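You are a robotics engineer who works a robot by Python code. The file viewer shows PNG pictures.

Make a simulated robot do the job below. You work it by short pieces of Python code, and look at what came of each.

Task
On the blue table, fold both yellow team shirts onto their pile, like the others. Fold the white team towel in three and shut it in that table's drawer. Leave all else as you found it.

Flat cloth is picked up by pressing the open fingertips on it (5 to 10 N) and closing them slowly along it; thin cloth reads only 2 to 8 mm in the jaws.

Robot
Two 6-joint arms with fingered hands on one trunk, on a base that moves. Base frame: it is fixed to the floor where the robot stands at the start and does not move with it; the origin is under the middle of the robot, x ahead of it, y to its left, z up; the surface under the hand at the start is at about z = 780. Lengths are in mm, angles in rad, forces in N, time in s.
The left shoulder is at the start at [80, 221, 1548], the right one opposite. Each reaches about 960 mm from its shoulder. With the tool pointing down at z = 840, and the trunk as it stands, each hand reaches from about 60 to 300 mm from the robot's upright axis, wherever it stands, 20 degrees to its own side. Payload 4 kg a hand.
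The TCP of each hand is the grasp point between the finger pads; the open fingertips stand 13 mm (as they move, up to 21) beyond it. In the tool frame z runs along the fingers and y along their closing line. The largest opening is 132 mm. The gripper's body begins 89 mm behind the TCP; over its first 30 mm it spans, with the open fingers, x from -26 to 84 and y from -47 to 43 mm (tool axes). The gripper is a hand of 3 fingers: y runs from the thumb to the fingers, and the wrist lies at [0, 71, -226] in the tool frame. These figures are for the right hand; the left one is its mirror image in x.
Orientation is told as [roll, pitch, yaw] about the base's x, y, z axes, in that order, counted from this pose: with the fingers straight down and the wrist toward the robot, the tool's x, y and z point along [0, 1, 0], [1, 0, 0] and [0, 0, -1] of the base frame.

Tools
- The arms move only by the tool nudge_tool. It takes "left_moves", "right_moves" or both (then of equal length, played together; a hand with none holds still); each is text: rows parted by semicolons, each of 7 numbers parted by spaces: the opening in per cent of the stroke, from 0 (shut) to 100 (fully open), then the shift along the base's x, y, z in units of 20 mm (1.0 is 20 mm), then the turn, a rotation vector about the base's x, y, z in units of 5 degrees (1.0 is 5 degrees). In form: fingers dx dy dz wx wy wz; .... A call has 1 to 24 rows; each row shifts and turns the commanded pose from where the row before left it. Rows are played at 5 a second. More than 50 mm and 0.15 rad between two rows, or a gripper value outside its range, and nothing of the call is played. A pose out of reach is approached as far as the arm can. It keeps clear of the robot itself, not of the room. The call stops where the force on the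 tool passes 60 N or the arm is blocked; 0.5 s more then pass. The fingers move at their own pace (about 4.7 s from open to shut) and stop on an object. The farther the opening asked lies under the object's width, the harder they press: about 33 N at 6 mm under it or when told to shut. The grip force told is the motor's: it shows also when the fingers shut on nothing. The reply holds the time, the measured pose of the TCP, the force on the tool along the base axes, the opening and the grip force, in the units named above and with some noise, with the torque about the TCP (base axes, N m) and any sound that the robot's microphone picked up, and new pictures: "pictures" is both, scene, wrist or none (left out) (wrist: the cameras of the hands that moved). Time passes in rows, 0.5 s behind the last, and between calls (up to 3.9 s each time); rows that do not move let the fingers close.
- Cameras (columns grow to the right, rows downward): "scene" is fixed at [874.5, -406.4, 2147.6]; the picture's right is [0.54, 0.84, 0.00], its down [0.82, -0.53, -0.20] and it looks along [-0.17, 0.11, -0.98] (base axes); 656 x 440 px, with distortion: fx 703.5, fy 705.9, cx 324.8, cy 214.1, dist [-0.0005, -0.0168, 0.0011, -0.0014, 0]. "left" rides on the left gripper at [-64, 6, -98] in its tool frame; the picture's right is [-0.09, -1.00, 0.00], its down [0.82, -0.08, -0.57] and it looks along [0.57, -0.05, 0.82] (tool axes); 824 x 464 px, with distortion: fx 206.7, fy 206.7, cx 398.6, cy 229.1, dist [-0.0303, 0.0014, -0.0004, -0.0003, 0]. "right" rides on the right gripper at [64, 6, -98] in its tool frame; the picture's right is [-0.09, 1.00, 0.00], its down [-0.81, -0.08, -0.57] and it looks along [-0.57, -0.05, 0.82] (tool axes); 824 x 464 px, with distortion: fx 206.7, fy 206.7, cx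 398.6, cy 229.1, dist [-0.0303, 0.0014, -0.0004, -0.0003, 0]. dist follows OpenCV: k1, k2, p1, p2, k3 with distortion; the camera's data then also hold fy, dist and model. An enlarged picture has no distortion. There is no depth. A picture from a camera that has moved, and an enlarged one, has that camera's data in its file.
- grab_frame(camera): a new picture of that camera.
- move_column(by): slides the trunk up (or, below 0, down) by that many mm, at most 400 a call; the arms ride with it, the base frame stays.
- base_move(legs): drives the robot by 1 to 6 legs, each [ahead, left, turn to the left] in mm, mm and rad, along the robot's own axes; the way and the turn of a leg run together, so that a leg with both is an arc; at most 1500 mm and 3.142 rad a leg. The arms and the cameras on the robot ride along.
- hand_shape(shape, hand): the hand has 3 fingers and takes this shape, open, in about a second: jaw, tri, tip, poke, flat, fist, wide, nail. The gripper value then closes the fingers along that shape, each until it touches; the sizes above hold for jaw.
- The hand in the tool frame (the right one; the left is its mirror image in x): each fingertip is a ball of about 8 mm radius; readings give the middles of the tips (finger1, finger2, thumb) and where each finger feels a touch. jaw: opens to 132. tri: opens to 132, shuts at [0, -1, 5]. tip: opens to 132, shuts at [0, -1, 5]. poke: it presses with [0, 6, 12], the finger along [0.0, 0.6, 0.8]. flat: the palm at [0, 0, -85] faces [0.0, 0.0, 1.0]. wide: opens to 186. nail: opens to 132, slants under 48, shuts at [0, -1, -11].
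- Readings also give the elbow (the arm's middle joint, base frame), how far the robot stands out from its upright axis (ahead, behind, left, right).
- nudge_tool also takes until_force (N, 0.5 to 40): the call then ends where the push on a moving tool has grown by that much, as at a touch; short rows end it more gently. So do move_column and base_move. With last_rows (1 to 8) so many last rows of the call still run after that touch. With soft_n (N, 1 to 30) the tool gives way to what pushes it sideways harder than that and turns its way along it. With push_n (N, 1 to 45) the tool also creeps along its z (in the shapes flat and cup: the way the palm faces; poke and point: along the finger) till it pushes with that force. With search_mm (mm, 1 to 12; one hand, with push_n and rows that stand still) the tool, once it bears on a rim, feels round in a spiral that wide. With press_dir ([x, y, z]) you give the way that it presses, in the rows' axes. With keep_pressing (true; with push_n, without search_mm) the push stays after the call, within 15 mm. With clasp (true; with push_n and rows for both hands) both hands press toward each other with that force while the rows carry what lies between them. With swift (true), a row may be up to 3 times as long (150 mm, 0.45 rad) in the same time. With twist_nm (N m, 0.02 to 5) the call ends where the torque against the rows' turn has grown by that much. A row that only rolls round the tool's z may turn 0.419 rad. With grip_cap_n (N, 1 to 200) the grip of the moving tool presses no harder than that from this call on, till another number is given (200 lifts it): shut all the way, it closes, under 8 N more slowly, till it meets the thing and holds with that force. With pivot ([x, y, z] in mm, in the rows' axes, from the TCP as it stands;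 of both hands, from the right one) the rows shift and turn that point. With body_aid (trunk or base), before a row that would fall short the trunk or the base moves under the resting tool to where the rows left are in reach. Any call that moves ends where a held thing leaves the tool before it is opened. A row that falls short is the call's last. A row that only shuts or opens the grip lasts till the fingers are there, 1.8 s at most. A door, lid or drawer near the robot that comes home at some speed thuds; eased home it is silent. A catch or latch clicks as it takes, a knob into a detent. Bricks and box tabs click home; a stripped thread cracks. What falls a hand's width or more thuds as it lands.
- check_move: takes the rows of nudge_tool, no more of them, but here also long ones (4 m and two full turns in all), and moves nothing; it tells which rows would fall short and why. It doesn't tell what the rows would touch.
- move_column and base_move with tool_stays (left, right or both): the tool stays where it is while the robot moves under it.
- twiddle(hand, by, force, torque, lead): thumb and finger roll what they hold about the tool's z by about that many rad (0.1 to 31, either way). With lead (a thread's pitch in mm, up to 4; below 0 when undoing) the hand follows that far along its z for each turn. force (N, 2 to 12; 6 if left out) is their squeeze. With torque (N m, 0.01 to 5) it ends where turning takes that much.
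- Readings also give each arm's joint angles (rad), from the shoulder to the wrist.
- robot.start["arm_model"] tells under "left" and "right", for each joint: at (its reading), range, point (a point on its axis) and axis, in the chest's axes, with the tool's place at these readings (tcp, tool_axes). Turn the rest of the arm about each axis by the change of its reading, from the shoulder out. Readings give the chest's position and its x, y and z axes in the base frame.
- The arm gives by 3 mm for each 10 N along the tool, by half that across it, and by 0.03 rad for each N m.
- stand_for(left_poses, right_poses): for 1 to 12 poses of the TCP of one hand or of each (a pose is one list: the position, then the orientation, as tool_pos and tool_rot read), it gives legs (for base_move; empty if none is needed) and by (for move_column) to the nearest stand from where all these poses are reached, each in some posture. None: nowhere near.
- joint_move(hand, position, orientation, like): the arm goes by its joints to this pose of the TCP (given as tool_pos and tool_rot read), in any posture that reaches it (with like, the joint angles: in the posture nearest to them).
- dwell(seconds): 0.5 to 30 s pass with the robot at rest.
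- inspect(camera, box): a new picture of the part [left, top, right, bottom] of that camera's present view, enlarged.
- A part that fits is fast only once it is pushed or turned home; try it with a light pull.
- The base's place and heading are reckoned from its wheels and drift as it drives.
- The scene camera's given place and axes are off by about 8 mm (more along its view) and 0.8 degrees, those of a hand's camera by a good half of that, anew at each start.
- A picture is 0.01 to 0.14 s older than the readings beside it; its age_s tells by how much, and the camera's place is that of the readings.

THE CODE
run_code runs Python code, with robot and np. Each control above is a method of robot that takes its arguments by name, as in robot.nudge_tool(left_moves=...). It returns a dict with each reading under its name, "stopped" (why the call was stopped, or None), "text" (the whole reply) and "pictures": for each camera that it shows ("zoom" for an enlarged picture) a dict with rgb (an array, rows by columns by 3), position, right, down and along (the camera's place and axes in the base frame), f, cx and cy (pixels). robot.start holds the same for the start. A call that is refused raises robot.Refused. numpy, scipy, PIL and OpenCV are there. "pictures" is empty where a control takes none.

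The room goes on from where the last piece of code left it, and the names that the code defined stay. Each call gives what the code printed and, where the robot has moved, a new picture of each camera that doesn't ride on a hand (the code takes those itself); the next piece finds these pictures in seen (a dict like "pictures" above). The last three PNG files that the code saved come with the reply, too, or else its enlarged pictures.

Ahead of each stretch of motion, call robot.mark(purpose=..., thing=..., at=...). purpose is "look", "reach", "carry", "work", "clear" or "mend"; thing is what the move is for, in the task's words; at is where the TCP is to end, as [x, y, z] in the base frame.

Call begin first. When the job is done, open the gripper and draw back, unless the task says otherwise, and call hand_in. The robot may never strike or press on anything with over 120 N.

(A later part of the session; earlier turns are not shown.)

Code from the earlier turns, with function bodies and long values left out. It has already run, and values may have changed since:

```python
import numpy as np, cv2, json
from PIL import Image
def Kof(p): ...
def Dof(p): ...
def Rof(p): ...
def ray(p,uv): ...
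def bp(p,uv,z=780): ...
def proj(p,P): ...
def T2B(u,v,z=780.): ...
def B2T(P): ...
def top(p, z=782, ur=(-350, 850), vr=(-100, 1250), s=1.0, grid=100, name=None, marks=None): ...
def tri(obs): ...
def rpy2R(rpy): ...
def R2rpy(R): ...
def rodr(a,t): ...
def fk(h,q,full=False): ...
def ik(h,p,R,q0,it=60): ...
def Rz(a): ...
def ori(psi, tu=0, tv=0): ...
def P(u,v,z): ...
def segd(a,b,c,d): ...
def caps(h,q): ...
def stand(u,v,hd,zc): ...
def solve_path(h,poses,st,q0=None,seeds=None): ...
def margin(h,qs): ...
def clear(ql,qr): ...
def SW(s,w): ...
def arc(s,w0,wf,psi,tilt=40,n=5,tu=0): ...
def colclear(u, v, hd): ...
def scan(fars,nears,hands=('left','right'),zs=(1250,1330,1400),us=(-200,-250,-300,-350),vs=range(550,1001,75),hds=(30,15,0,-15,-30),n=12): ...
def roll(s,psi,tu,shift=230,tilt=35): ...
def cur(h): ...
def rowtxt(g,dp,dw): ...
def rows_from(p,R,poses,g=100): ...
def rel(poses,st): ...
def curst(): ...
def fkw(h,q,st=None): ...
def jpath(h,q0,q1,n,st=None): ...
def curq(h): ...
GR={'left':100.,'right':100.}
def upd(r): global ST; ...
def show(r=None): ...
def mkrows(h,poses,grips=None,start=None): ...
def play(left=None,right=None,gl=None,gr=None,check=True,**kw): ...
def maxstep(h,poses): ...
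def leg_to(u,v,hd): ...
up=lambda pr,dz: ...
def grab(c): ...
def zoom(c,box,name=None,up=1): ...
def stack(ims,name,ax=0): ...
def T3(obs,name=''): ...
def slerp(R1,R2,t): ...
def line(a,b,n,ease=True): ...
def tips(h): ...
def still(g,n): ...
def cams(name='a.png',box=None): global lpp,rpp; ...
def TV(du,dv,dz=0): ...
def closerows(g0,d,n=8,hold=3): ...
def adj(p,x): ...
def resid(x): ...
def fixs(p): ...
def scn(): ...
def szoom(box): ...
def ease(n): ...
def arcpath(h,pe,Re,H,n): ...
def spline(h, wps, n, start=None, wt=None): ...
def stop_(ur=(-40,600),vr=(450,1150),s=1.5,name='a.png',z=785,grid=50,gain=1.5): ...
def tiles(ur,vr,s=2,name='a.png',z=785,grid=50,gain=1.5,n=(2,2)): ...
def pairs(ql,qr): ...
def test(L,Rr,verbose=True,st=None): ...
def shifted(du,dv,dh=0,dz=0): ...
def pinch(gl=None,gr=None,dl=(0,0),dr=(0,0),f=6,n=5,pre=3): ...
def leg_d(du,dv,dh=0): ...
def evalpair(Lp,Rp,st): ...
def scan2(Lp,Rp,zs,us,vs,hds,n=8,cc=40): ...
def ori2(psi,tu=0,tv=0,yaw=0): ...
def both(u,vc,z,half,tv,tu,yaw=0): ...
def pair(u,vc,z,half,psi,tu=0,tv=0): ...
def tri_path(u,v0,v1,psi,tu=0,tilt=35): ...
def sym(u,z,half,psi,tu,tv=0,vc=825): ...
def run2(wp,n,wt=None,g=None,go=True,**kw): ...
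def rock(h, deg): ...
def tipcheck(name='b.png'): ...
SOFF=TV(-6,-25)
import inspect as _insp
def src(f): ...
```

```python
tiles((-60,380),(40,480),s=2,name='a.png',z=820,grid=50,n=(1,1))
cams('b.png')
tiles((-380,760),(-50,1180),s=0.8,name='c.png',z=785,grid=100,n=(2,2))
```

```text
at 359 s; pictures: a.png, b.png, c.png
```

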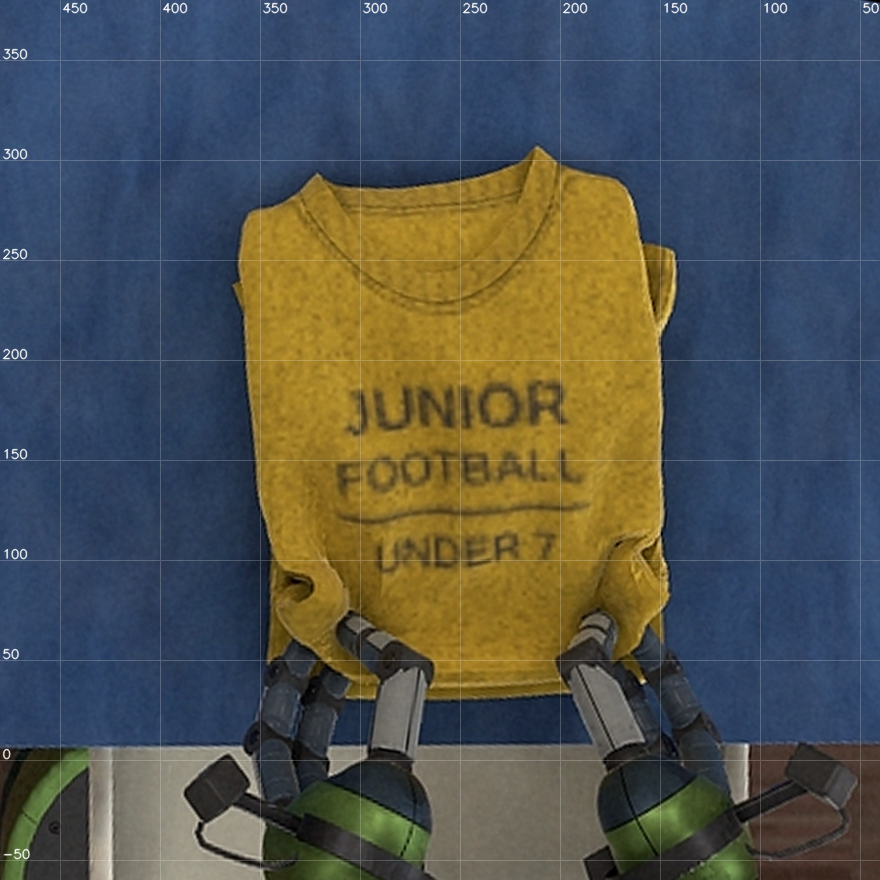

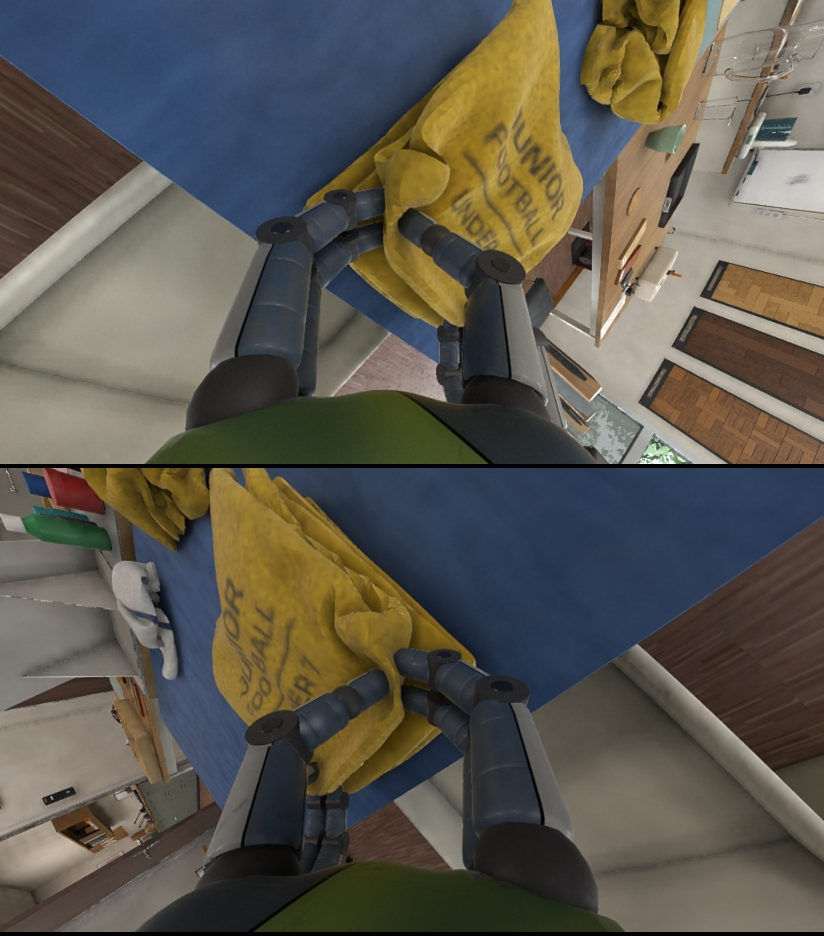

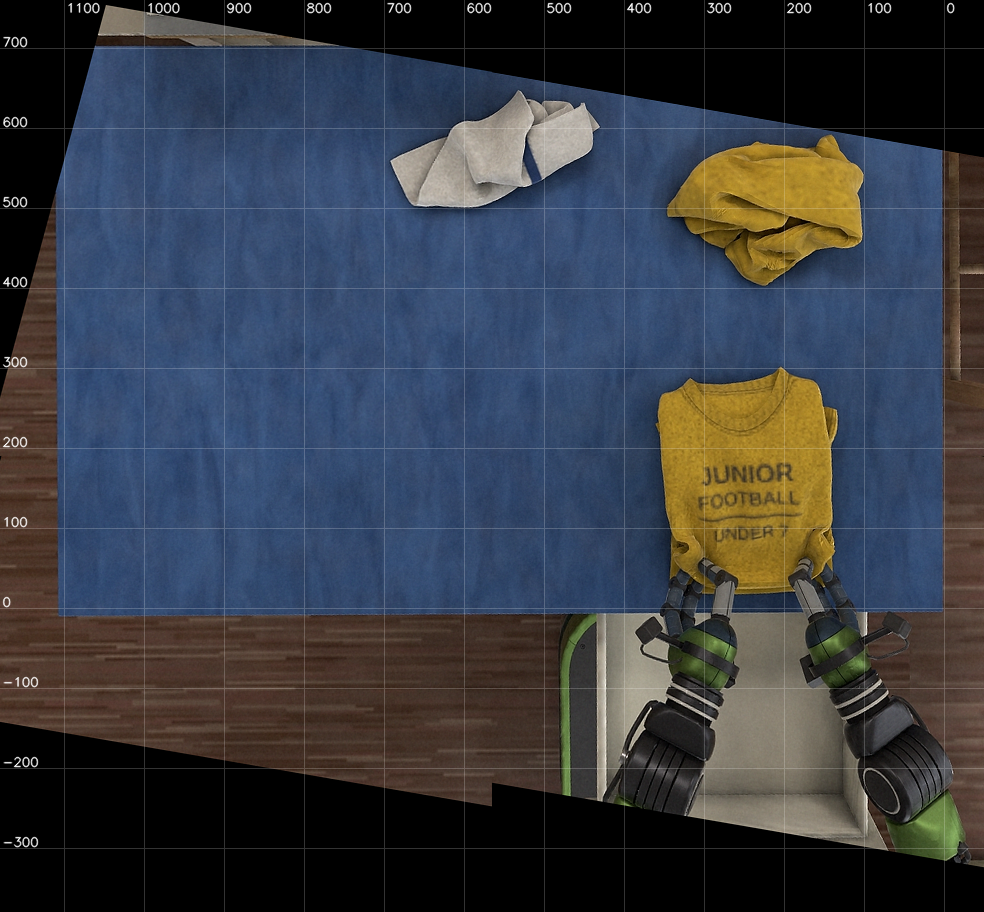

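```python
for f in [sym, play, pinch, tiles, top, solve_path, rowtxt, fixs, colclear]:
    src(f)
show()
print(tips('left'),tips('right'))
```

```text
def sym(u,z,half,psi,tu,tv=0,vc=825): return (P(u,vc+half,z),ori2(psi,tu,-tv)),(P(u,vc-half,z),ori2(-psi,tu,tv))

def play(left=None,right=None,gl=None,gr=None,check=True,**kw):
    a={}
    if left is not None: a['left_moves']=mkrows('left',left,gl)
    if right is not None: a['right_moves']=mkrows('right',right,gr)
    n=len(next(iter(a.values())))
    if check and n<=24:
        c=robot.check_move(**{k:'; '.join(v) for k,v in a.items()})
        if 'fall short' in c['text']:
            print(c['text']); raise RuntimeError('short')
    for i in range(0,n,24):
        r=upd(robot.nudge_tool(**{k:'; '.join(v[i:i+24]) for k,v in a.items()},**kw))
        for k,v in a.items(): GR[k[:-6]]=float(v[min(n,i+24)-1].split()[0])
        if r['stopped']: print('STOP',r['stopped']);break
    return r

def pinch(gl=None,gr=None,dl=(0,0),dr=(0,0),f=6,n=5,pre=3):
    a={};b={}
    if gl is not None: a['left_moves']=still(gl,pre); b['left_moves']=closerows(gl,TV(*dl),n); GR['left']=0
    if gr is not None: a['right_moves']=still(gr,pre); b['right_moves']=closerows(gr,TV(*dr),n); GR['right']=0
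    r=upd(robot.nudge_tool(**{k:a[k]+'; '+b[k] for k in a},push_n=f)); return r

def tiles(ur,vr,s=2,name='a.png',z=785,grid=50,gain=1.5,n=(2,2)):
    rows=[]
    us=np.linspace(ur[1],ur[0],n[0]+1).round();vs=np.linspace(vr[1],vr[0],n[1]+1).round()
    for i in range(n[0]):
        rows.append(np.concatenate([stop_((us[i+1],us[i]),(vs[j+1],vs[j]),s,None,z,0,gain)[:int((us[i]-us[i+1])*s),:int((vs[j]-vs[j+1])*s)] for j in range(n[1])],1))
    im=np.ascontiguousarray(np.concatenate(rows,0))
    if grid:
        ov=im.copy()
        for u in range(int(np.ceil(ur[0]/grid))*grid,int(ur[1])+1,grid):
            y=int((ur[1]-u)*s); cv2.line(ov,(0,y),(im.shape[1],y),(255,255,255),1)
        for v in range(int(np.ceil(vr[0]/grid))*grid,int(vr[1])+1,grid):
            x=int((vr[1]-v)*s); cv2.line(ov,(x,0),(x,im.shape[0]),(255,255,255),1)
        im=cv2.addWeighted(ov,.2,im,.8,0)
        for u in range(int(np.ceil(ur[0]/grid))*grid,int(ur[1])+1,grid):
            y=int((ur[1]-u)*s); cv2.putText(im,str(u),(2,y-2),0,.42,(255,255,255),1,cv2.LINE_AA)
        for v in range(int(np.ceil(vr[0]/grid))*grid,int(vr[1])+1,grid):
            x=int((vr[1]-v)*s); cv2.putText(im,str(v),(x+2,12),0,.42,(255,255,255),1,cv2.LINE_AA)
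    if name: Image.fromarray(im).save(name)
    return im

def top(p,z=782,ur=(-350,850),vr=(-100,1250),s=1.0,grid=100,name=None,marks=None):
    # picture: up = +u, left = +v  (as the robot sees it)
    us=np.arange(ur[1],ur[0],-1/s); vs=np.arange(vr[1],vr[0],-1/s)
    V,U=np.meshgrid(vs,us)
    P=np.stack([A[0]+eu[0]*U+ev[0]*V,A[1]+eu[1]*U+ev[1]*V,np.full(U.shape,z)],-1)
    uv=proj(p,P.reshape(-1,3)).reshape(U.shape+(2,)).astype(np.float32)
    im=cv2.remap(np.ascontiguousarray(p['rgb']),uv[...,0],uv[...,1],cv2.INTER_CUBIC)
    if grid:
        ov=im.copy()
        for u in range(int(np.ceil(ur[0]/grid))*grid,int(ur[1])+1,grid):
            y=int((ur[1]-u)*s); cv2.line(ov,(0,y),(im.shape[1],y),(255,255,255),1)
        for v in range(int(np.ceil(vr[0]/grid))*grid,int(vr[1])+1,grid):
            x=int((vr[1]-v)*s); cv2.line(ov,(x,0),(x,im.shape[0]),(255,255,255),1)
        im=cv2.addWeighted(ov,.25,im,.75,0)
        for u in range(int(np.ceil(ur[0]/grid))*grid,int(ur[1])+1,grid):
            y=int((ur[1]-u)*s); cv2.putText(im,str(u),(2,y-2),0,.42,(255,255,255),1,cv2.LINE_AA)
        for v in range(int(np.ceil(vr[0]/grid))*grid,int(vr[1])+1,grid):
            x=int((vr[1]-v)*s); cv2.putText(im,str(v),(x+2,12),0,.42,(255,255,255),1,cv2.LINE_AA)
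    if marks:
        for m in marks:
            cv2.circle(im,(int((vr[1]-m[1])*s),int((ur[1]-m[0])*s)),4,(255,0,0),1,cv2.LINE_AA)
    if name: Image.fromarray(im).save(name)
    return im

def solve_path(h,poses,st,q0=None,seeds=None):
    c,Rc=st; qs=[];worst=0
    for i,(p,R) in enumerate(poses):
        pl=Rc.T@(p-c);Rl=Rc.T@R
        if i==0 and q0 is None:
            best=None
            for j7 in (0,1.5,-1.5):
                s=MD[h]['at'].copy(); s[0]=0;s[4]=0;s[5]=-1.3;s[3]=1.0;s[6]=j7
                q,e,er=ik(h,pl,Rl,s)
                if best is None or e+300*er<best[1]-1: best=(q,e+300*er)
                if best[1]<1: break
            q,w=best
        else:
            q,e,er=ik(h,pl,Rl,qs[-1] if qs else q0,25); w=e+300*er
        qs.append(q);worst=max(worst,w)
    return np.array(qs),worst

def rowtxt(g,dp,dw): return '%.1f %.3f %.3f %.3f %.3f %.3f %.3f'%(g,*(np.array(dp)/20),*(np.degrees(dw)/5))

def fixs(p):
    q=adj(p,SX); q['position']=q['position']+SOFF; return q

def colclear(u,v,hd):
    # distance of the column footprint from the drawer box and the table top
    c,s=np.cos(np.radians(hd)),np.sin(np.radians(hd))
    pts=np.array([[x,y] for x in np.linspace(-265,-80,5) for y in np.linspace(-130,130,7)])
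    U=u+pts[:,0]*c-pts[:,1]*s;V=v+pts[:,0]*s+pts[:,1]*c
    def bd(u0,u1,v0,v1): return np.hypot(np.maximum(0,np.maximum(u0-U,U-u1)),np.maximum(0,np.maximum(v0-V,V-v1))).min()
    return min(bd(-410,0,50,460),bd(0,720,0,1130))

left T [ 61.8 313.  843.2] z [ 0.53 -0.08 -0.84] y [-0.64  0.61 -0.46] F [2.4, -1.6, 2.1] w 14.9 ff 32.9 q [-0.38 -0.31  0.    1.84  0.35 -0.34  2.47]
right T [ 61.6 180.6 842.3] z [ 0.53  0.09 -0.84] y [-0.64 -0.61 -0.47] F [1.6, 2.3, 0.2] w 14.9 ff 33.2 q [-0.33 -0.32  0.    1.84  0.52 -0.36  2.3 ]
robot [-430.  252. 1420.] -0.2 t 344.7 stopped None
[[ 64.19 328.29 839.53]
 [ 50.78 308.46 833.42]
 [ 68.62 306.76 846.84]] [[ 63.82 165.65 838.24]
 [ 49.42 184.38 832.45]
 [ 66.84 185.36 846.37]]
at 359 s; pictures: none, as the robot has not moved
```

```python
Lp=(P(51,314,838),ori2(142,32,-5)); Rp=(P(40,180,838),ori2(-142,32,5))
robot.mark(purpose='carry',thing='yellow team shirt 1',at=list(map(float,(Lp[0]+Rp[0])/2)))
L=line(cur('left'),Lp,4);Rr=line(cur('right'),Rp,4)
print(test(L,Rr))
r=play(L,Rr,0,0); show()
tiles((-60,380),(40,480),s=2,name='a.png',z=820,grid=50,n=(1,1))
cams('b.png',box=[250,60,620,380])
```

```text
err 0.0 0.2 clear 42 42 margins [1.48 0.83 0.73 2.5  1.67 0.53] [1.52 0.79 0.7  2.34 1.65 0.68]
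(np.float64(0.032626696038572225), np.float64(0.19628218323962832), np.float64(41.73253724473767), np.float64(41.67691225605961))
left T [ 50.6 313.4 838.5] z [ 0.53 -0.09 -0.84] y [-0.64  0.61 -0.47] F [1.9, -1.9, 4.0] w 14.6 ff 33.4 q [-0.39 -0.33  0.    1.85  0.37 -0.32  2.45]
right T [ 39.7 180.1 838.1] z [ 0.53  0.09 -0.84] y [-0.64 -0.61 -0.47] F [2.1, 2.4, 1.0] w 14.9 ff 32.8 q [-0.36 -0.37  0.    1.87  0.49 -0.32  2.33]
robot [-430.  252. 1420.] -0.2 t 361.2 stopped None
at 362 s; pictures: scene, a.png, b.png
```

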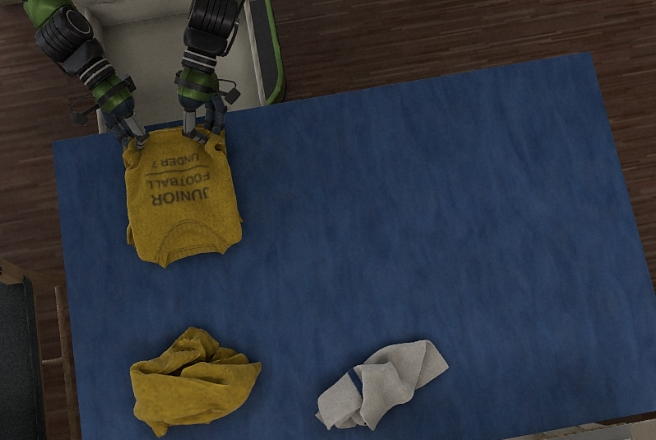

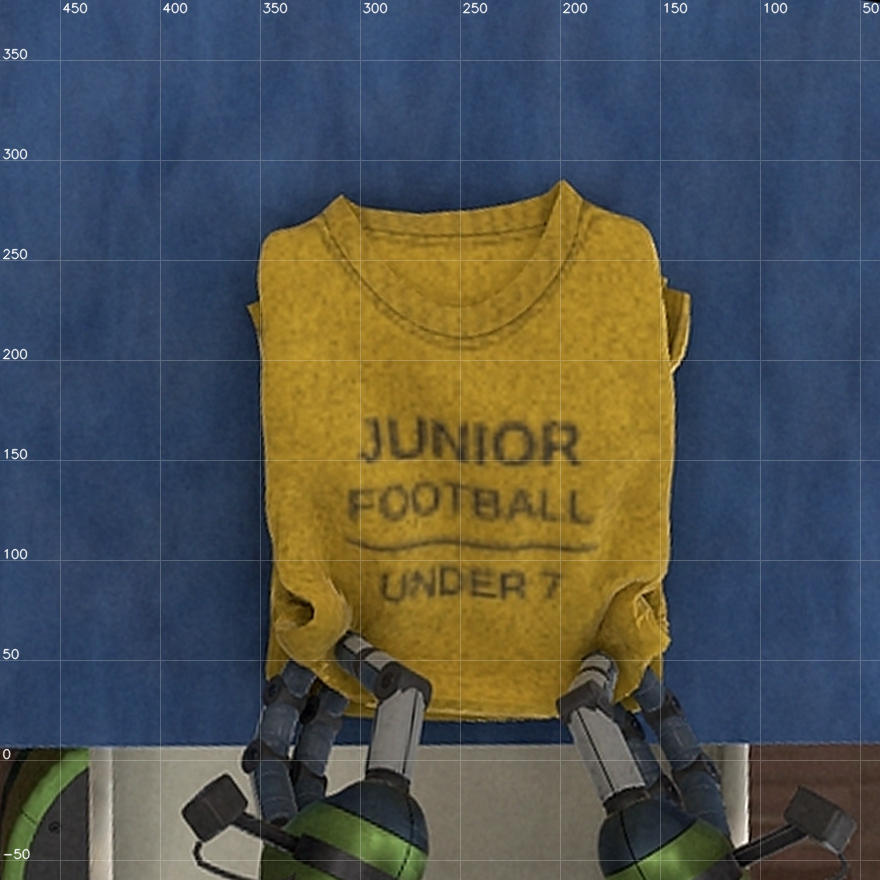

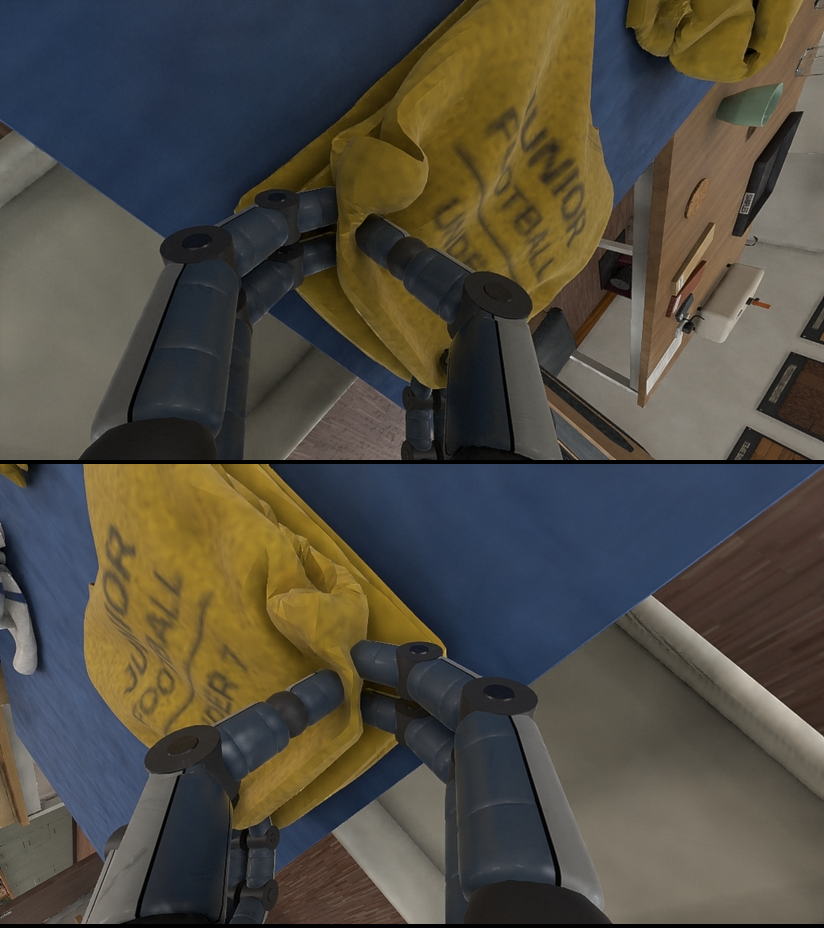

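```python
Lp=(P(47,316,840),ori2(142,32,-5)); Rp=(P(37,177,840),ori2(-142,32,5))
robot.mark(purpose='clear',thing='yellow team shirt 1',at=list(map(float,(Lp[0]+Rp[0])/2)))
L=line(cur('left'),Lp,4);Rr=line(cur('right'),Rp,4)
r=play(L,Rr,26,26); show()
print(tips('left'),tips('right'))
tiles((-60,380),(40,480),s=2,name='a.png',z=820,grid=50,n=(1,1))
cams('b.png',box=[250,60,620,380])
```

```text
left T [ 47.3 315.5 841.3] z [ 0.52 -0.09 -0.85] y [-0.64  0.61 -0.46] F [1.8, -2.4, 6.7] w 32.9 ff 0.0 q [-0.39 -0.34  0.    1.86  0.37 -0.34  2.46]
right T [ 36.4 177.4 840.7] z [ 0.52  0.09 -0.85] y [-0.64 -0.61 -0.46] F [-0.1, 2.1, 2.3] w 36.0 ff 0.0 q [-0.35 -0.38  0.    1.89  0.49 -0.35  2.33]
robot [-430.  252. 1420.] -0.2 t 363.6 stopped None
[[ 40.72 339.77 828.05]
 [ 27.56 320.16 823.01]
 [ 66.95 299.86 849.05]] [[ 30.05 152.84 827.66]
 [ 14.22 169.72 820.92]
 [ 54.93 194.04 849.18]]
at 364 s; pictures: scene, a.png, b.png
```

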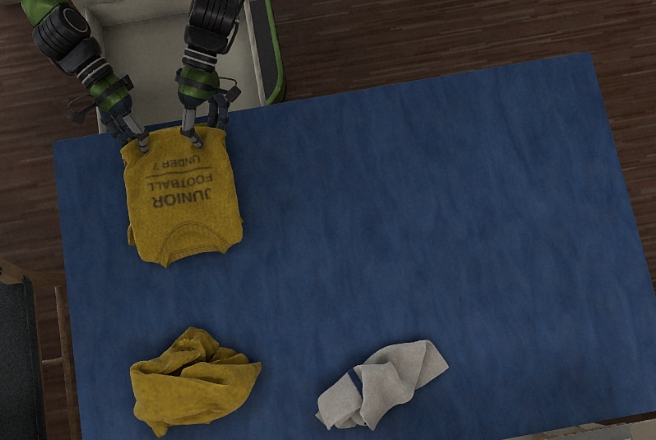

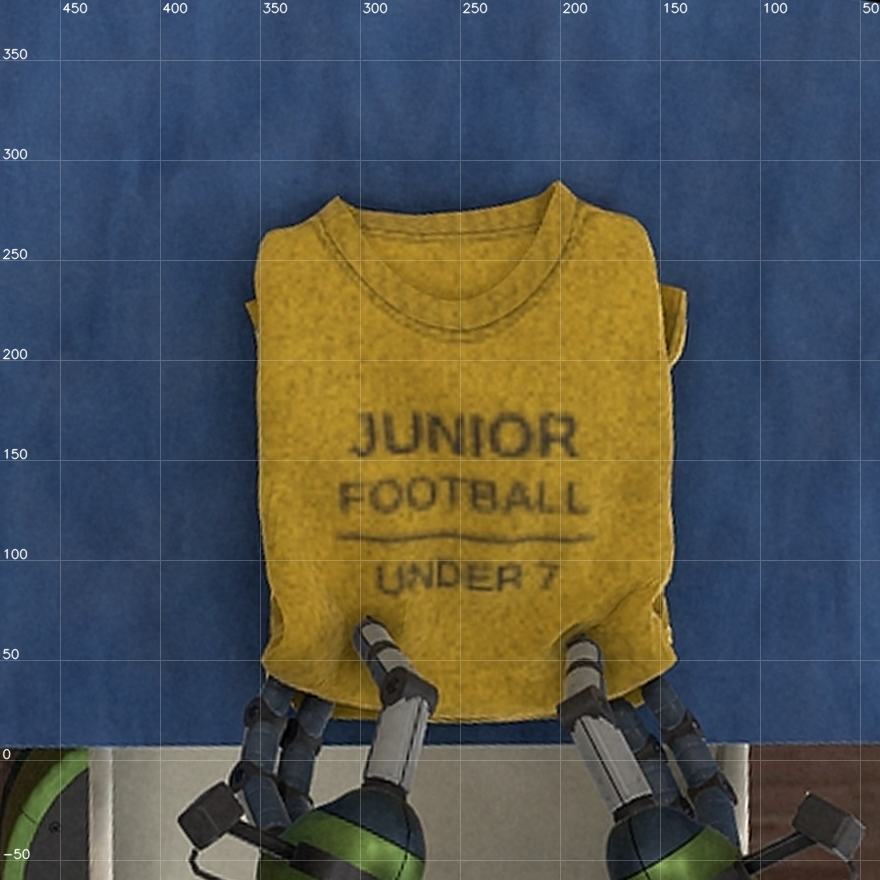

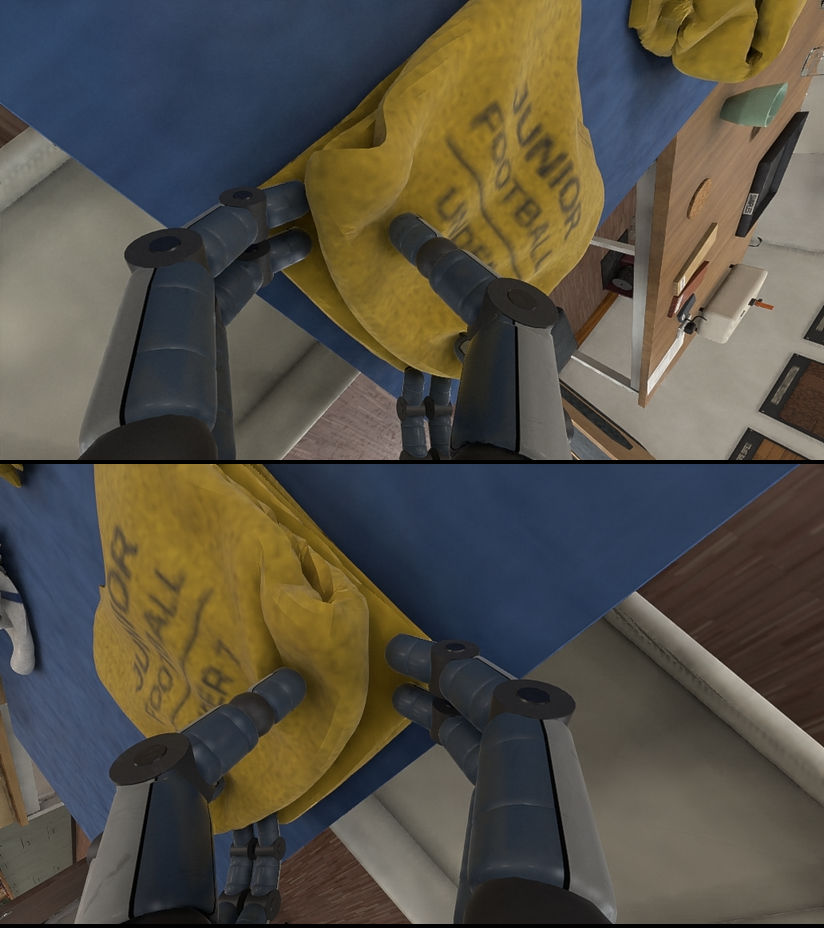

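```python
tiles((380,640),(60,400),s=3.5,name='a.png',z=810,grid=50,gain=1.7,n=(2,2))
zoom('left',[600,0,800,110],'b.png')
zoom('right',[70,0,230,90],'c.png')
```

```text
at 364 s; pictures: a.png, b.png, c.png
```

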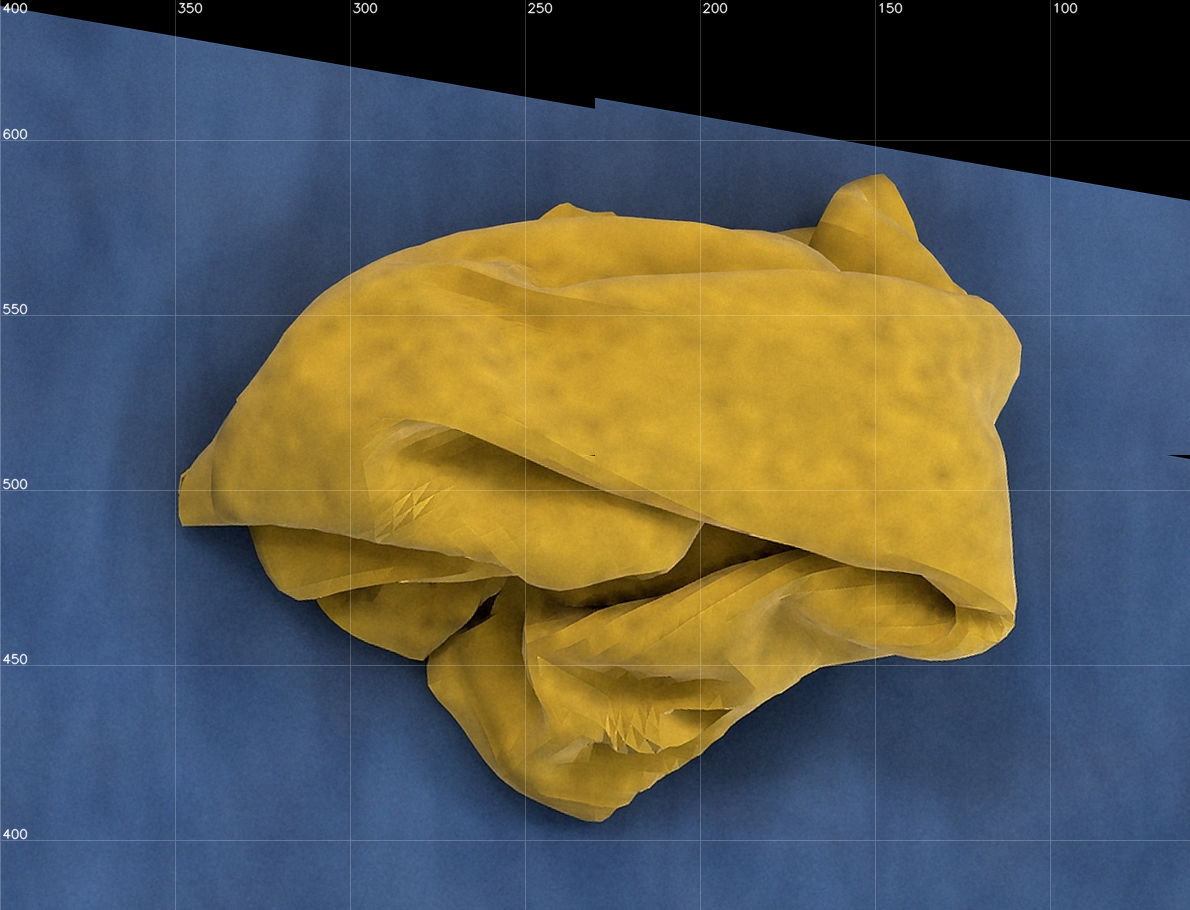

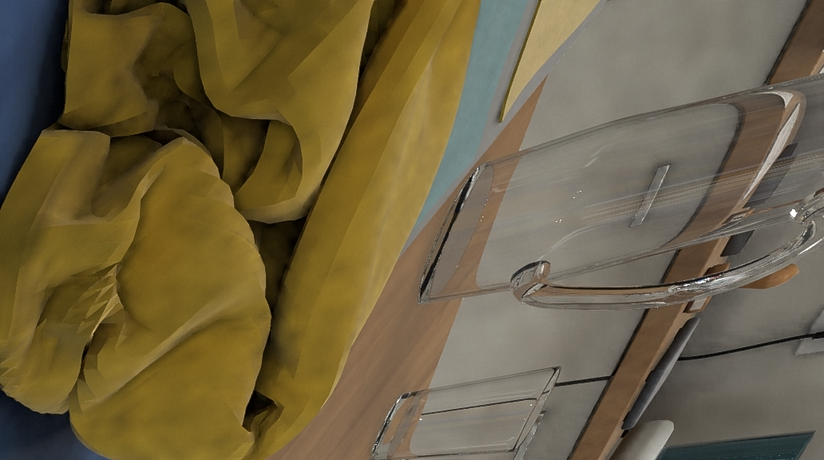

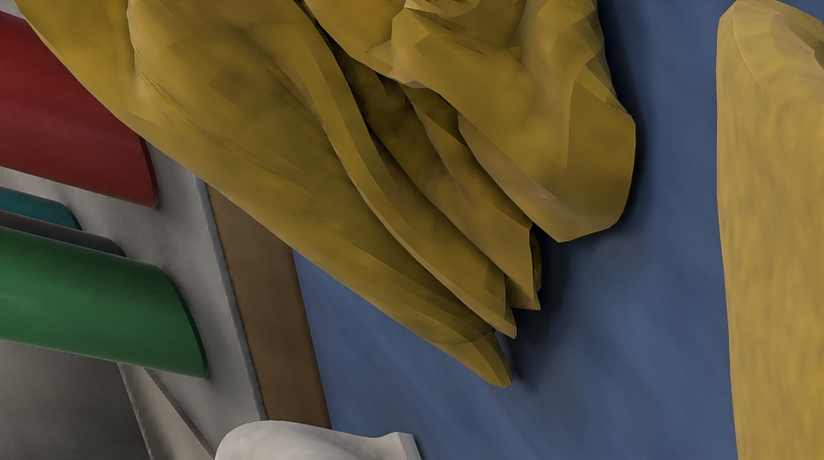

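```python
a=tiles((440,560),(260,370),s=6,name=None,z=810,grid=20,gain=1.9,n=(1,1))
b=tiles((500,620),(90,200),s=6,name=None,z=810,grid=20,gain=1.9,n=(1,1))
Image.fromarray(np.concatenate([a,b],1)).save('a.png')
zoom('right',[130,20,210,80],'c.png')
zoom('left',[600,0,700,60],'b.png')
```

```text
at 364 s; pictures: a.png, c.png, b.png
```

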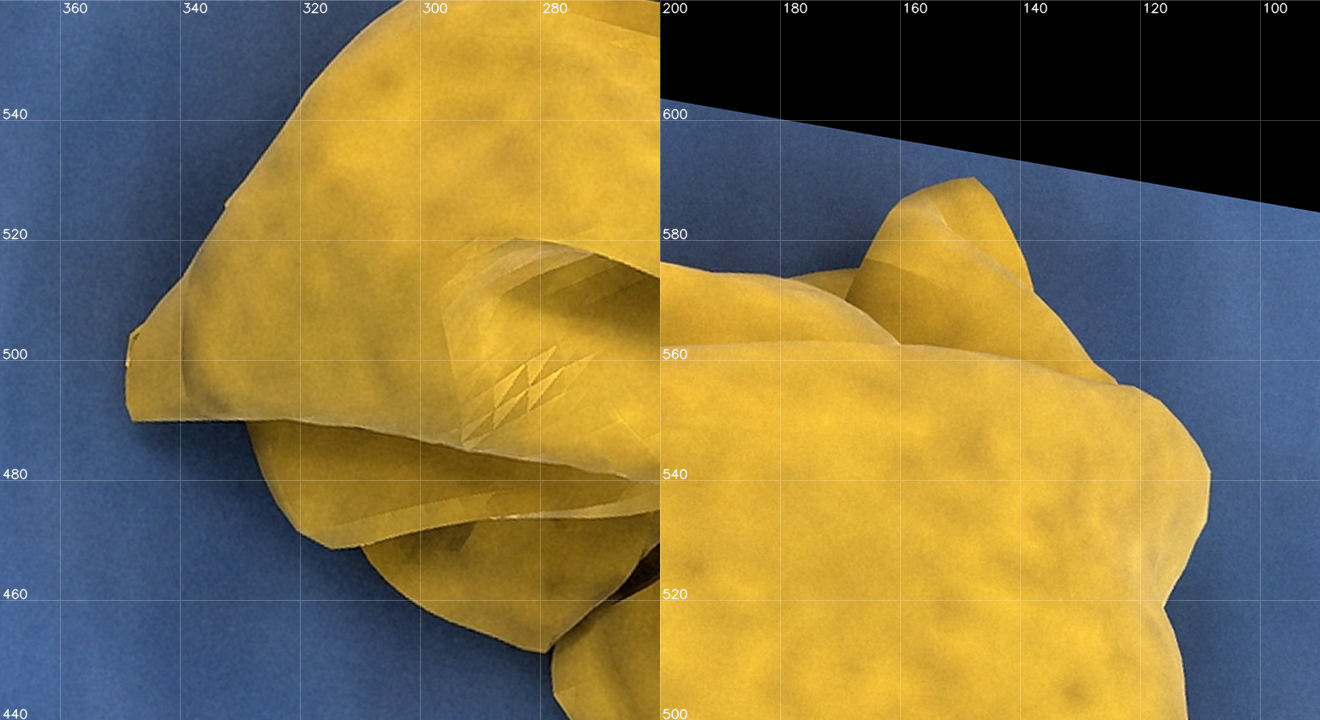

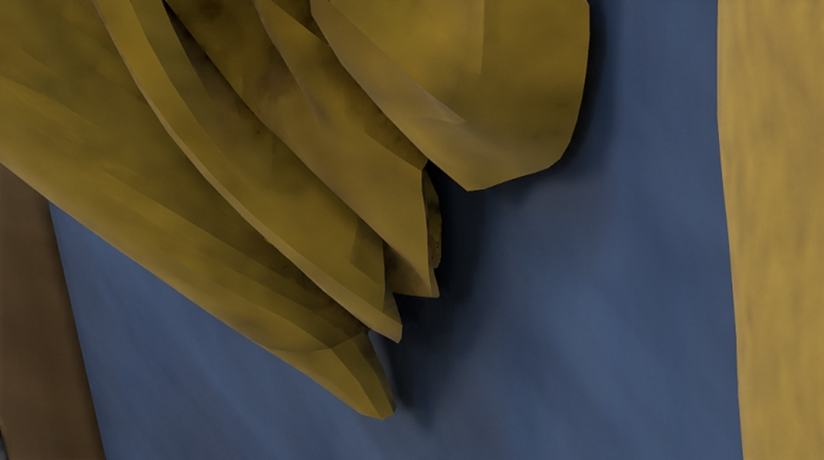

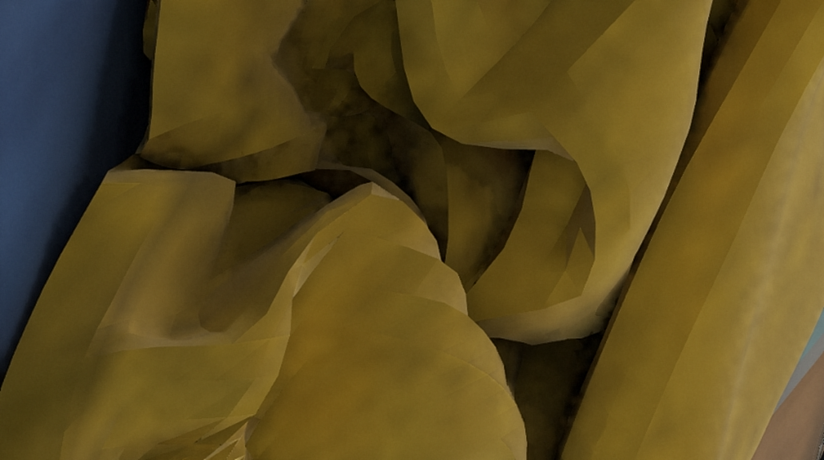

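```python
zr=zoom('right',[130,20,210,80])
sp=scn()
def sc_obs(u,v,z): 
    return (sp,proj(sp,P(u,v,z))[0])
X=T3([sc_obs(490,348,810),(zr,(388,419))],'tip1')
X=T3([sc_obs(469,315,810),(zr,(400,341))],'tip2')
X=T3([sc_obs(452,279,810),(zr,(438,296))],'tip3')
X=T3([sc_obs(405,230,810),(zr,(565,160))],'tip4')
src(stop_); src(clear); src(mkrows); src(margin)
print(robot.start['text'][:3000])
```

```text
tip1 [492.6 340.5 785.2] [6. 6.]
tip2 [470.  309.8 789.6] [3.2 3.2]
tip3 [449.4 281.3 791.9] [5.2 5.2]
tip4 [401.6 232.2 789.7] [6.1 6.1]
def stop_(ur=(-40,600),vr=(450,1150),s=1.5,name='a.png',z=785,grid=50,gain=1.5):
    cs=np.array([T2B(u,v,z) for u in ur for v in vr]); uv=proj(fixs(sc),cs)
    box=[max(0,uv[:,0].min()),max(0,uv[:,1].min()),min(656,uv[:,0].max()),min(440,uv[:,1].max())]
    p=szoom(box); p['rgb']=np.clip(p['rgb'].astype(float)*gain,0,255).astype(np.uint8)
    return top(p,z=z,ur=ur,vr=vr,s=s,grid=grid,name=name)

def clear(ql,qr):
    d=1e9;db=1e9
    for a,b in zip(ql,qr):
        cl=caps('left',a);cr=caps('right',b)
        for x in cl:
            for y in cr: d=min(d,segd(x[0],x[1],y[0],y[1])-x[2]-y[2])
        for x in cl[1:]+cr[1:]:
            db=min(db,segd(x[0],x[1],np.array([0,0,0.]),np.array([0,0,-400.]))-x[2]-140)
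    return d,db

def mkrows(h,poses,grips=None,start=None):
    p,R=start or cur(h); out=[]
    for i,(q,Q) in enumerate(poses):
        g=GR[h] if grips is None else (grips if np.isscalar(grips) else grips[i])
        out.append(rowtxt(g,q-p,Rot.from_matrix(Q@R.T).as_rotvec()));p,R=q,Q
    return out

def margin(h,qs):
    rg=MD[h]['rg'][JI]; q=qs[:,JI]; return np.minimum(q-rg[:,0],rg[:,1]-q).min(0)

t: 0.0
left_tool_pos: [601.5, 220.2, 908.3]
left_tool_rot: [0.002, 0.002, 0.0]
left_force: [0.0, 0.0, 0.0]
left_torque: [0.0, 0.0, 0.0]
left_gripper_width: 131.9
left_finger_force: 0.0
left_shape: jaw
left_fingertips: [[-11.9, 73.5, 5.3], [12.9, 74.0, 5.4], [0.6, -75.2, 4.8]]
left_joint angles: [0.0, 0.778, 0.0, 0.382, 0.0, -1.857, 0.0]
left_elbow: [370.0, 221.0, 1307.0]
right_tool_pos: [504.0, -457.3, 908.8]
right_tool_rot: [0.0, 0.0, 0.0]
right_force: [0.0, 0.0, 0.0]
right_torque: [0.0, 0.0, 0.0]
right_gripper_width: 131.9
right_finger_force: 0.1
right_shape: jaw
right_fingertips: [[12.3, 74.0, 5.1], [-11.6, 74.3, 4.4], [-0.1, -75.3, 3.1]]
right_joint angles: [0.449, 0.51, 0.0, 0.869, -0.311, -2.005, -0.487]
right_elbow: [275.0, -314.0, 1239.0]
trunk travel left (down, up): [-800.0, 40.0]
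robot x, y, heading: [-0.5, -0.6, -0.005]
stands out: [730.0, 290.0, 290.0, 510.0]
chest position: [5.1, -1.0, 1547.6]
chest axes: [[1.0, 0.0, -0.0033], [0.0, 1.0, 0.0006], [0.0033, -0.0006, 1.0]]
at 364 s; pictures: 564_zoom.png
```

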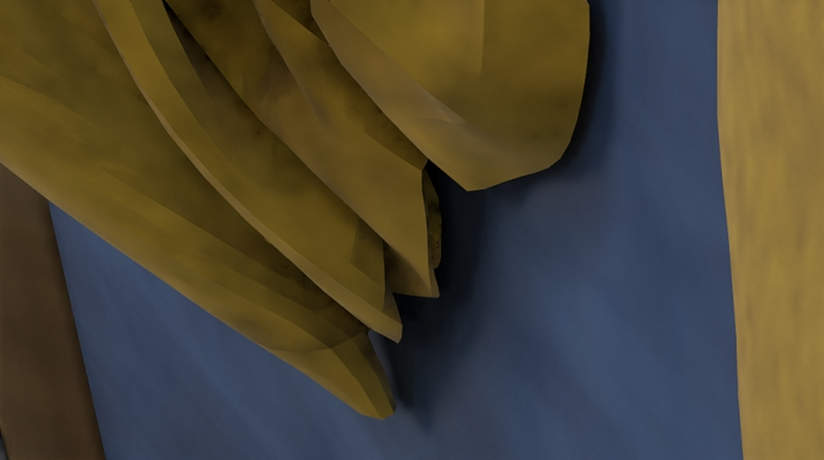

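```python
import itertools
res=[]
for h in ('left','right'):
  for (u,v,hd) in [(-430,252,0),(-385,300,0),(-385,400,0),(-330,520,-10),(-250,620,-10),(-200,650,0),(-200,660,-15),(-200,700,-25),(-190,825,0),(-190,825,-30)]:
    for zc in (1420,1320,1220):
      for psi,tu in [(90,15),(90,30),(90,45),(150,20),(150,35)]:
        s=1 if h=='left' else -1
        yaw=np.degrees(np.arctan2(335-(v+s*221),497-u))*0.5
        q,w=solve_path(h,[(P(497,335,805),ori2(s*psi,tu,0,yaw))],stand(u,v,hd,zc))
        if w<1.5: res.append((h,u,v,hd,zc,psi,tu,round(yaw),round(colclear(u,v,hd)),margin(h,q).min().round(2),q[0][3].round(2)))
for r_ in res: print(r_)
```

```text
.87), np.float64(0.91))
('left', -250, 620, -10, 1220, 150, 20, -17, 46, np.float64(0.07), np.float64(0.69))
('left', -250, 620, -10, 1220, 150, 35, -17, 46, np.float64(0.0), np.float64(0.92))
('left', -200, 650, 0, 1220, 90, 45, -19, 60, np.float64(0.71), np.float64(0.74))
('left', -200, 650, 0, 1220, 150, 20, -19, 60, np.float64(0.01), np.float64(0.35))
('left', -200, 660, -15, 1320, 90, 30, -19, 95, np.float64(0.46), np.float64(0.5))
('left', -200, 660, -15, 1320, 90, 45, -19, 95, np.float64(0.73), np.float64(0.77))
('left', -200, 660, -15, 1320, 150, 35, -19, 95, np.float64(0.28), np.float64(0.74))
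('left', -200, 660, -15, 1220, 90, 15, -19, 95, np.float64(0.4), np.float64(0.43))
('left', -200, 660, -15, 1220, 90, 30, -19, 95, np.float64(0.9), np.float64(0.93))
('left', -200, 660, -15, 1220, 90, 45, -19, 95, np.float64(1.09), np.float64(1.12))
('left', -200, 700, -25, 1320, 90, 30, -20, 156, np.float64(0.64), np.float64(0.68))
('left', -200, 700, -25, 1320, 90, 45, -20, 156, np.float64(0.84), np.float64(0.87))
('left', -200, 700, -25, 1320, 150, 35, -20, 156, np.float64(0.28), np.float64(0.84))
('left', -200, 700, -25, 1220, 90, 15, -20, 156, np.float64(0.62), np.float64(0.66))
('left', -200, 700, -25, 1220, 90, 30, -20, 156, np.float64(0.92), np.float64(1.03))
('left', -200, 700, -25, 1220, 90, 45, -20, 156, np.float64(1.12), np.float64(1.2))
('left', -190, 825, -30, 1220, 90, 45, -23, 194, np.float64(0.69), np.float64(0.72))
('left', -190, 825, -30, 1220, 150, 35, -23, 194, np.float64(0.29), np.float64(0.66))
('right', -385, 300, 0, 1220, 150, 35, 8, 55, np.float64(0.44), np.float64(0.48))
('right', -385, 400, 0, 1220, 90, 45, 5, 55, np.float64(0.58), np.float64(0.62))
('right', -385, 400, 0, 1220, 150, 20, 5, 55, np.float64(0.27), np.float64(0.31))
('right', -385, 400, 0, 1220, 150, 35, 5, 55, np.float64(0.74), np.float64(0.77))
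('right', -330, 520, -10, 1320, 150, 35, 1, 14, np.float64(0.47), np.float64(0.5))
('right', -330, 520, -10, 1220, 90, 30, 1, 14, np.float64(0.43), np.float64(0.46))
('right', -330, 520, -10, 1220, 90, 45, 1, 14, np.float64(0.82), np.float64(0.86))
('right', -330, 520, -10, 1220, 150, 20, 1, 14, np.float64(0.69), np.float64(0.75))
('right', -330, 520, -10, 1220, 150, 35, 1, 14, np.float64(0.9), np.float64(0.98))
('right', -250, 620, -10, 1420, 150, 20, -2, 46, np.float64(0.3), np.float64(0.33))
('right', -250, 620, -10, 1420, 150, 35, -2, 46, np.float64(0.51), np.float64(0.55))
('right', -250, 620, -10, 1320, 90, 30, -2, 46, np.float64(0.75), np.float64(0.83))
('right', -250, 620, -10, 1320, 90, 45, -2, 46, np.float64(0.9), np.float64(1.0))
('right', -250, 620, -10, 1320, 150, 20, -2, 46, np.float64(0.84), np.float64(1.0))
('right', -250, 620, -10, 1320, 150, 35, -2, 46, np.float64(1.07), np.float64(1.11))
('right', -250, 620, -10, 1220, 90, 15, -2, 46, np.float64(0.45), np.float64(0.79))
('right', -250, 620, -10, 1220, 90, 30, -2, 46, np.float64(0.54), np.float64(1.13))
('right', -250, 620, -10, 1220, 90, 45, -2, 46, np.float64(0.71), np.float64(1.3))
('right', -250, 620, -10, 1220, 150, 20, -2, 46, np.float64(0.64), np.float64(1.27))
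('right', -250, 620, -10, 1220, 150, 35, -2, 46, np.float64(0.85), np.float64(1.39))
('right', -200, 650, 0, 1420, 90, 15, -4, 60, np.float64(0.6), np.float64(0.64))
('right', -200, 650, 0, 1420, 90, 30, -4, 60, np.float64(0.78), np.float64(0.93))
('right', -200, 650, 0, 1420, 90, 45, -4, 60, np.float64(0.93), np.float64(1.01))
('right', -200, 650, 0, 1420, 150, 20, -4, 60, np.float64(1.03), np.float64(1.07))
('right', -200, 650, 0, 1420, 150, 35, -4, 60, np.float64(1.06), np.float64(1.09))
('right', -200, 650, 0, 1320, 90, 15, -4, 60, np.float64(0.42), np.float64(1.08))
('right', -200, 650, 0, 1320, 90, 30, -4, 60, np.float64(0.57), np.float64(1.29))
('right', -200, 650, 0, 1320, 90, 45, -4, 60, np.float64(0.75), np.float64(1.39))
('right', -200, 650, 0, 1320, 150, 20, -4, 60, np.float64(0.8), np.float64(1.41))
('right', -200, 650, 0, 1320, 150, 35, -4, 60, np.float64(1.1), np.float64(1.46))
('right', -200, 650, 0, 1220, 90, 15, -4, 60, np.float64(0.23), np.float64(1.31))
('right', -200, 650, 0, 1220, 90, 30, -4, 60, np.float64(0.38), np.float64(1.52))
('right', -200, 650, 0, 1220, 90, 45, -4, 60, np.float64(0.57), np.float64(1.63))
('right', -200, 650, 0, 1220, 150, 20, -4, 60, np.float64(0.63), np.float64(1.63))
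('right', -200, 650, 0, 1220, 150, 35, -4, 60, np.float64(0.84), np.float64(1.71))
('right', -200, 660, -15, 1420, 90, 30, -4, 95, np.float64(0.29), np.float64(0.32))
('right', -200, 660, -15, 1420, 90, 45, -4, 95, np.float64(0.58), np.float64(0.62))
('right', -200, 660, -15, 1420, 150, 20, -4, 95, np.float64(0.65), np.float64(0.69))
('right', -200, 660, -15, 1420, 150, 35, -4, 95, np.float64(0.74), np.float64(0.77))
('right', -200, 660, -15, 1320, 90, 15, -4, 95, np.float64(0.59), np.float64(0.64))
('right', -200, 660, -15, 1320, 90, 30, -4, 95, np.float64(0.68), np.float64(0.99))
('right', -200, 660, -15, 1320, 90, 45, -4, 95, np.float64(0.84), np.float64(1.13))
('right', -200, 660, -15, 1320, 150, 20, -4, 95, np.float64(0.84), np.float64(1.14))
('right', -200, 660, -15, 1320, 150, 35, -4, 95, np.float64(1.19), np.float64(1.23))
('right', -200, 660, -15, 1220, 90, 15, -4, 95, np.float64(0.36), np.float64(0.98))
('right', -200, 660, -15, 1220, 90, 30, -4, 95, np.float64(0.48), np.float64(1.26))
('right', -200, 660, -15, 1220, 90, 45, -4, 95, np.float64(0.66), np.float64(1.4))
('right', -200, 660, -15, 1220, 150, 20, -4, 95, np.float64(0.65), np.float64(1.38))
('right', -200, 660, -15, 1220, 150, 35, -4, 95, np.float64(0.86), np.float64(1.5))
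('right', -200, 700, -25, 1320, 90, 30, -6, 156, np.float64(0.54), np.float64(0.58))
('right', -200, 700, -25, 1320, 90, 45, -6, 156, np.float64(0.8), np.float64(0.83))
('right', -200, 700, -25, 1320, 150, 20, -6, 156, np.float64(0.8), np.float64(0.83))
('right', -200, 700, -25, 1320, 150, 35, -6, 156, np.float64(0.94), np.float64(0.97))
('right', -200, 700, -25, 1220, 90, 15, -6, 156, np.float64(0.46), np.float64(0.49))
('right', -200, 700, -25, 1220, 90, 30, -6, 156, np.float64(0.56), np.float64(0.97))
('right', -200, 700, -25, 1220, 90, 45, -6, 156, np.float64(0.71), np.float64(1.17))
('right', -200, 700, -25, 1220, 150, 20, -6, 156, np.float64(0.73), np.float64(1.14))
('right', -200, 700, -25, 1220, 150, 35, -6, 156, np.float64(0.95), np.float64(1.28))
('right', -190, 825, 0, 1420, 90, 30, -11, 235, np.float64(0.35), np.float64(0.38))
('right', -190, 825, 0, 1420, 90, 45, -11, 235, np.float64(0.58), np.float64(0.61))
('right', -190, 825, 0, 1420, 150, 20, -11, 235, np.float64(0.72), np.float64(0.76))
('right', -190, 825, 0, 1420, 150, 35, -11, 235, np.float64(0.78), np.float64(0.81))
('right', -190, 825, 0, 1320, 90, 15, -11, 235, np.float64(0.45), np.float64(0.7))
('right', -190, 825, 0, 1320, 90, 30, -11, 235, np.float64(0.53), np.float64(1.01))
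('right', -190, 825, 0, 1320, 90, 45, -11, 235, np.float64(0.66), np.float64(1.13))
('right', -190, 825, 0, 1320, 150, 20, -11, 235, np.float64(1.03), np.float64(1.18))
('right', -190, 825, 0, 1320, 150, 35, -11, 235, np.float64(1.22), np.float64(1.25))
('right', -190, 825, 0, 1220, 90, 15, -11, 235, np.float64(0.23), np.float64(1.01))
('right', -190, 825, 0, 1220, 90, 30, -11, 235, np.float64(0.34), np.float64(1.27))
('right', -190, 825, 0, 1220, 90, 45, -11, 235, np.float64(0.5), np.float64(1.4))
('right', -190, 825, 0, 1220, 150, 20, -11, 235, np.float64(0.82), np.float64(1.42))
('right', -190, 825, 0, 1220, 150, 35, -11, 235, np.float64(1.05), np.float64(1.52))
('right', -190, 825, -30, 1320, 150, 35, -11, 194, np.float64(0.52), np.float64(0.56))
('right', -190, 825, -30, 1220, 90, 30, -11, 194, np.float64(0.38), np.float64(0.41))
('right', -190, 825, -30, 1220, 90, 45, -11, 194, np.float64(0.74), np.float64(0.82))
('right', -190, 825, -30, 1220, 150, 20, -11, 194, np.float64(0.77), np.float64(0.8))
('right', -190, 825, -30, 1220, 150, 35, -11, 194, np.float64(0.97), np.float64(1.01))
at 364 s; pictures: none, as the robot has not moved
```

```python
wl=[(P(20,321,851),ori2(142,32,-5)),(P(0,345,890),ori2(142,28,-4)),(P(20,470,965),ori2(120,15,0))]
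wr=[(P(10,172,850),ori2(-142,32,5)),(P(-6,150,890),ori2(-143,28,4)),(P(70,30,965),ori2(-150,20,0,-8))]
n=12
L=spline('left',wl,n,wt=[3,2,5]);Rr=spline('right',wr,n,wt=[3,2,5])
e=test(L,Rr);print(maxstep('left',L),maxstep('right',Rr))
if max(e[:2])<2 and e[2]>3:
    robot.mark(purpose='clear',thing='yellow team shirt 1',at=list(map(float,wr[-1][0])))
    r=play(L,Rr,26,26); show()
    tiles((-60,380),(40,480),s=2,name='a.png',z=820,grid=50,n=(1,1))
    cams('b.png')
    print([colclear(-430+240*t,560+200*t,0).round() for t in np.linspace(0,1,6)])
```

```text
err 0.4 0.2 clear 47 24 margins [1.46 0.69 0.28 2.16 0.47 0.43] [1.5  0.67 0.32 2.37 0.97 0.39]
(np.float64(30.237671110149474), np.float64(0.094423419419582)) (np.float64(30.79098487762208), np.float64(0.06694411794276031))
left T [ 19.3 471.1 962.5] z [ 0.26 -0.   -0.97] y [-0.49  0.86 -0.13] F [0.8, -0.2, 0.3] w 32.6 ff 0.1 q [ 0.21 -0.21  0.    2.27  0.71 -1.53  1.97]
right T [ 70.4  29.7 964.4] z [ 0.34 -0.05 -0.94] y [-0.87 -0.39 -0.3 ] F [0.4, 1.0, -0.2] w 34.4 ff 0.1 q [ 0.07 -0.22  0.    2.22  0.32 -1.04  2.59]
robot [-430.  252. 1420.] -0.2 t 367.3 stopped None
[np.float64(100.0), np.float64(53.0), np.float64(50.0), np.float64(90.0), np.float64(130.0), np.float64(170.0)]
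at 367 s; pictures: scene, a.png, b.png
```

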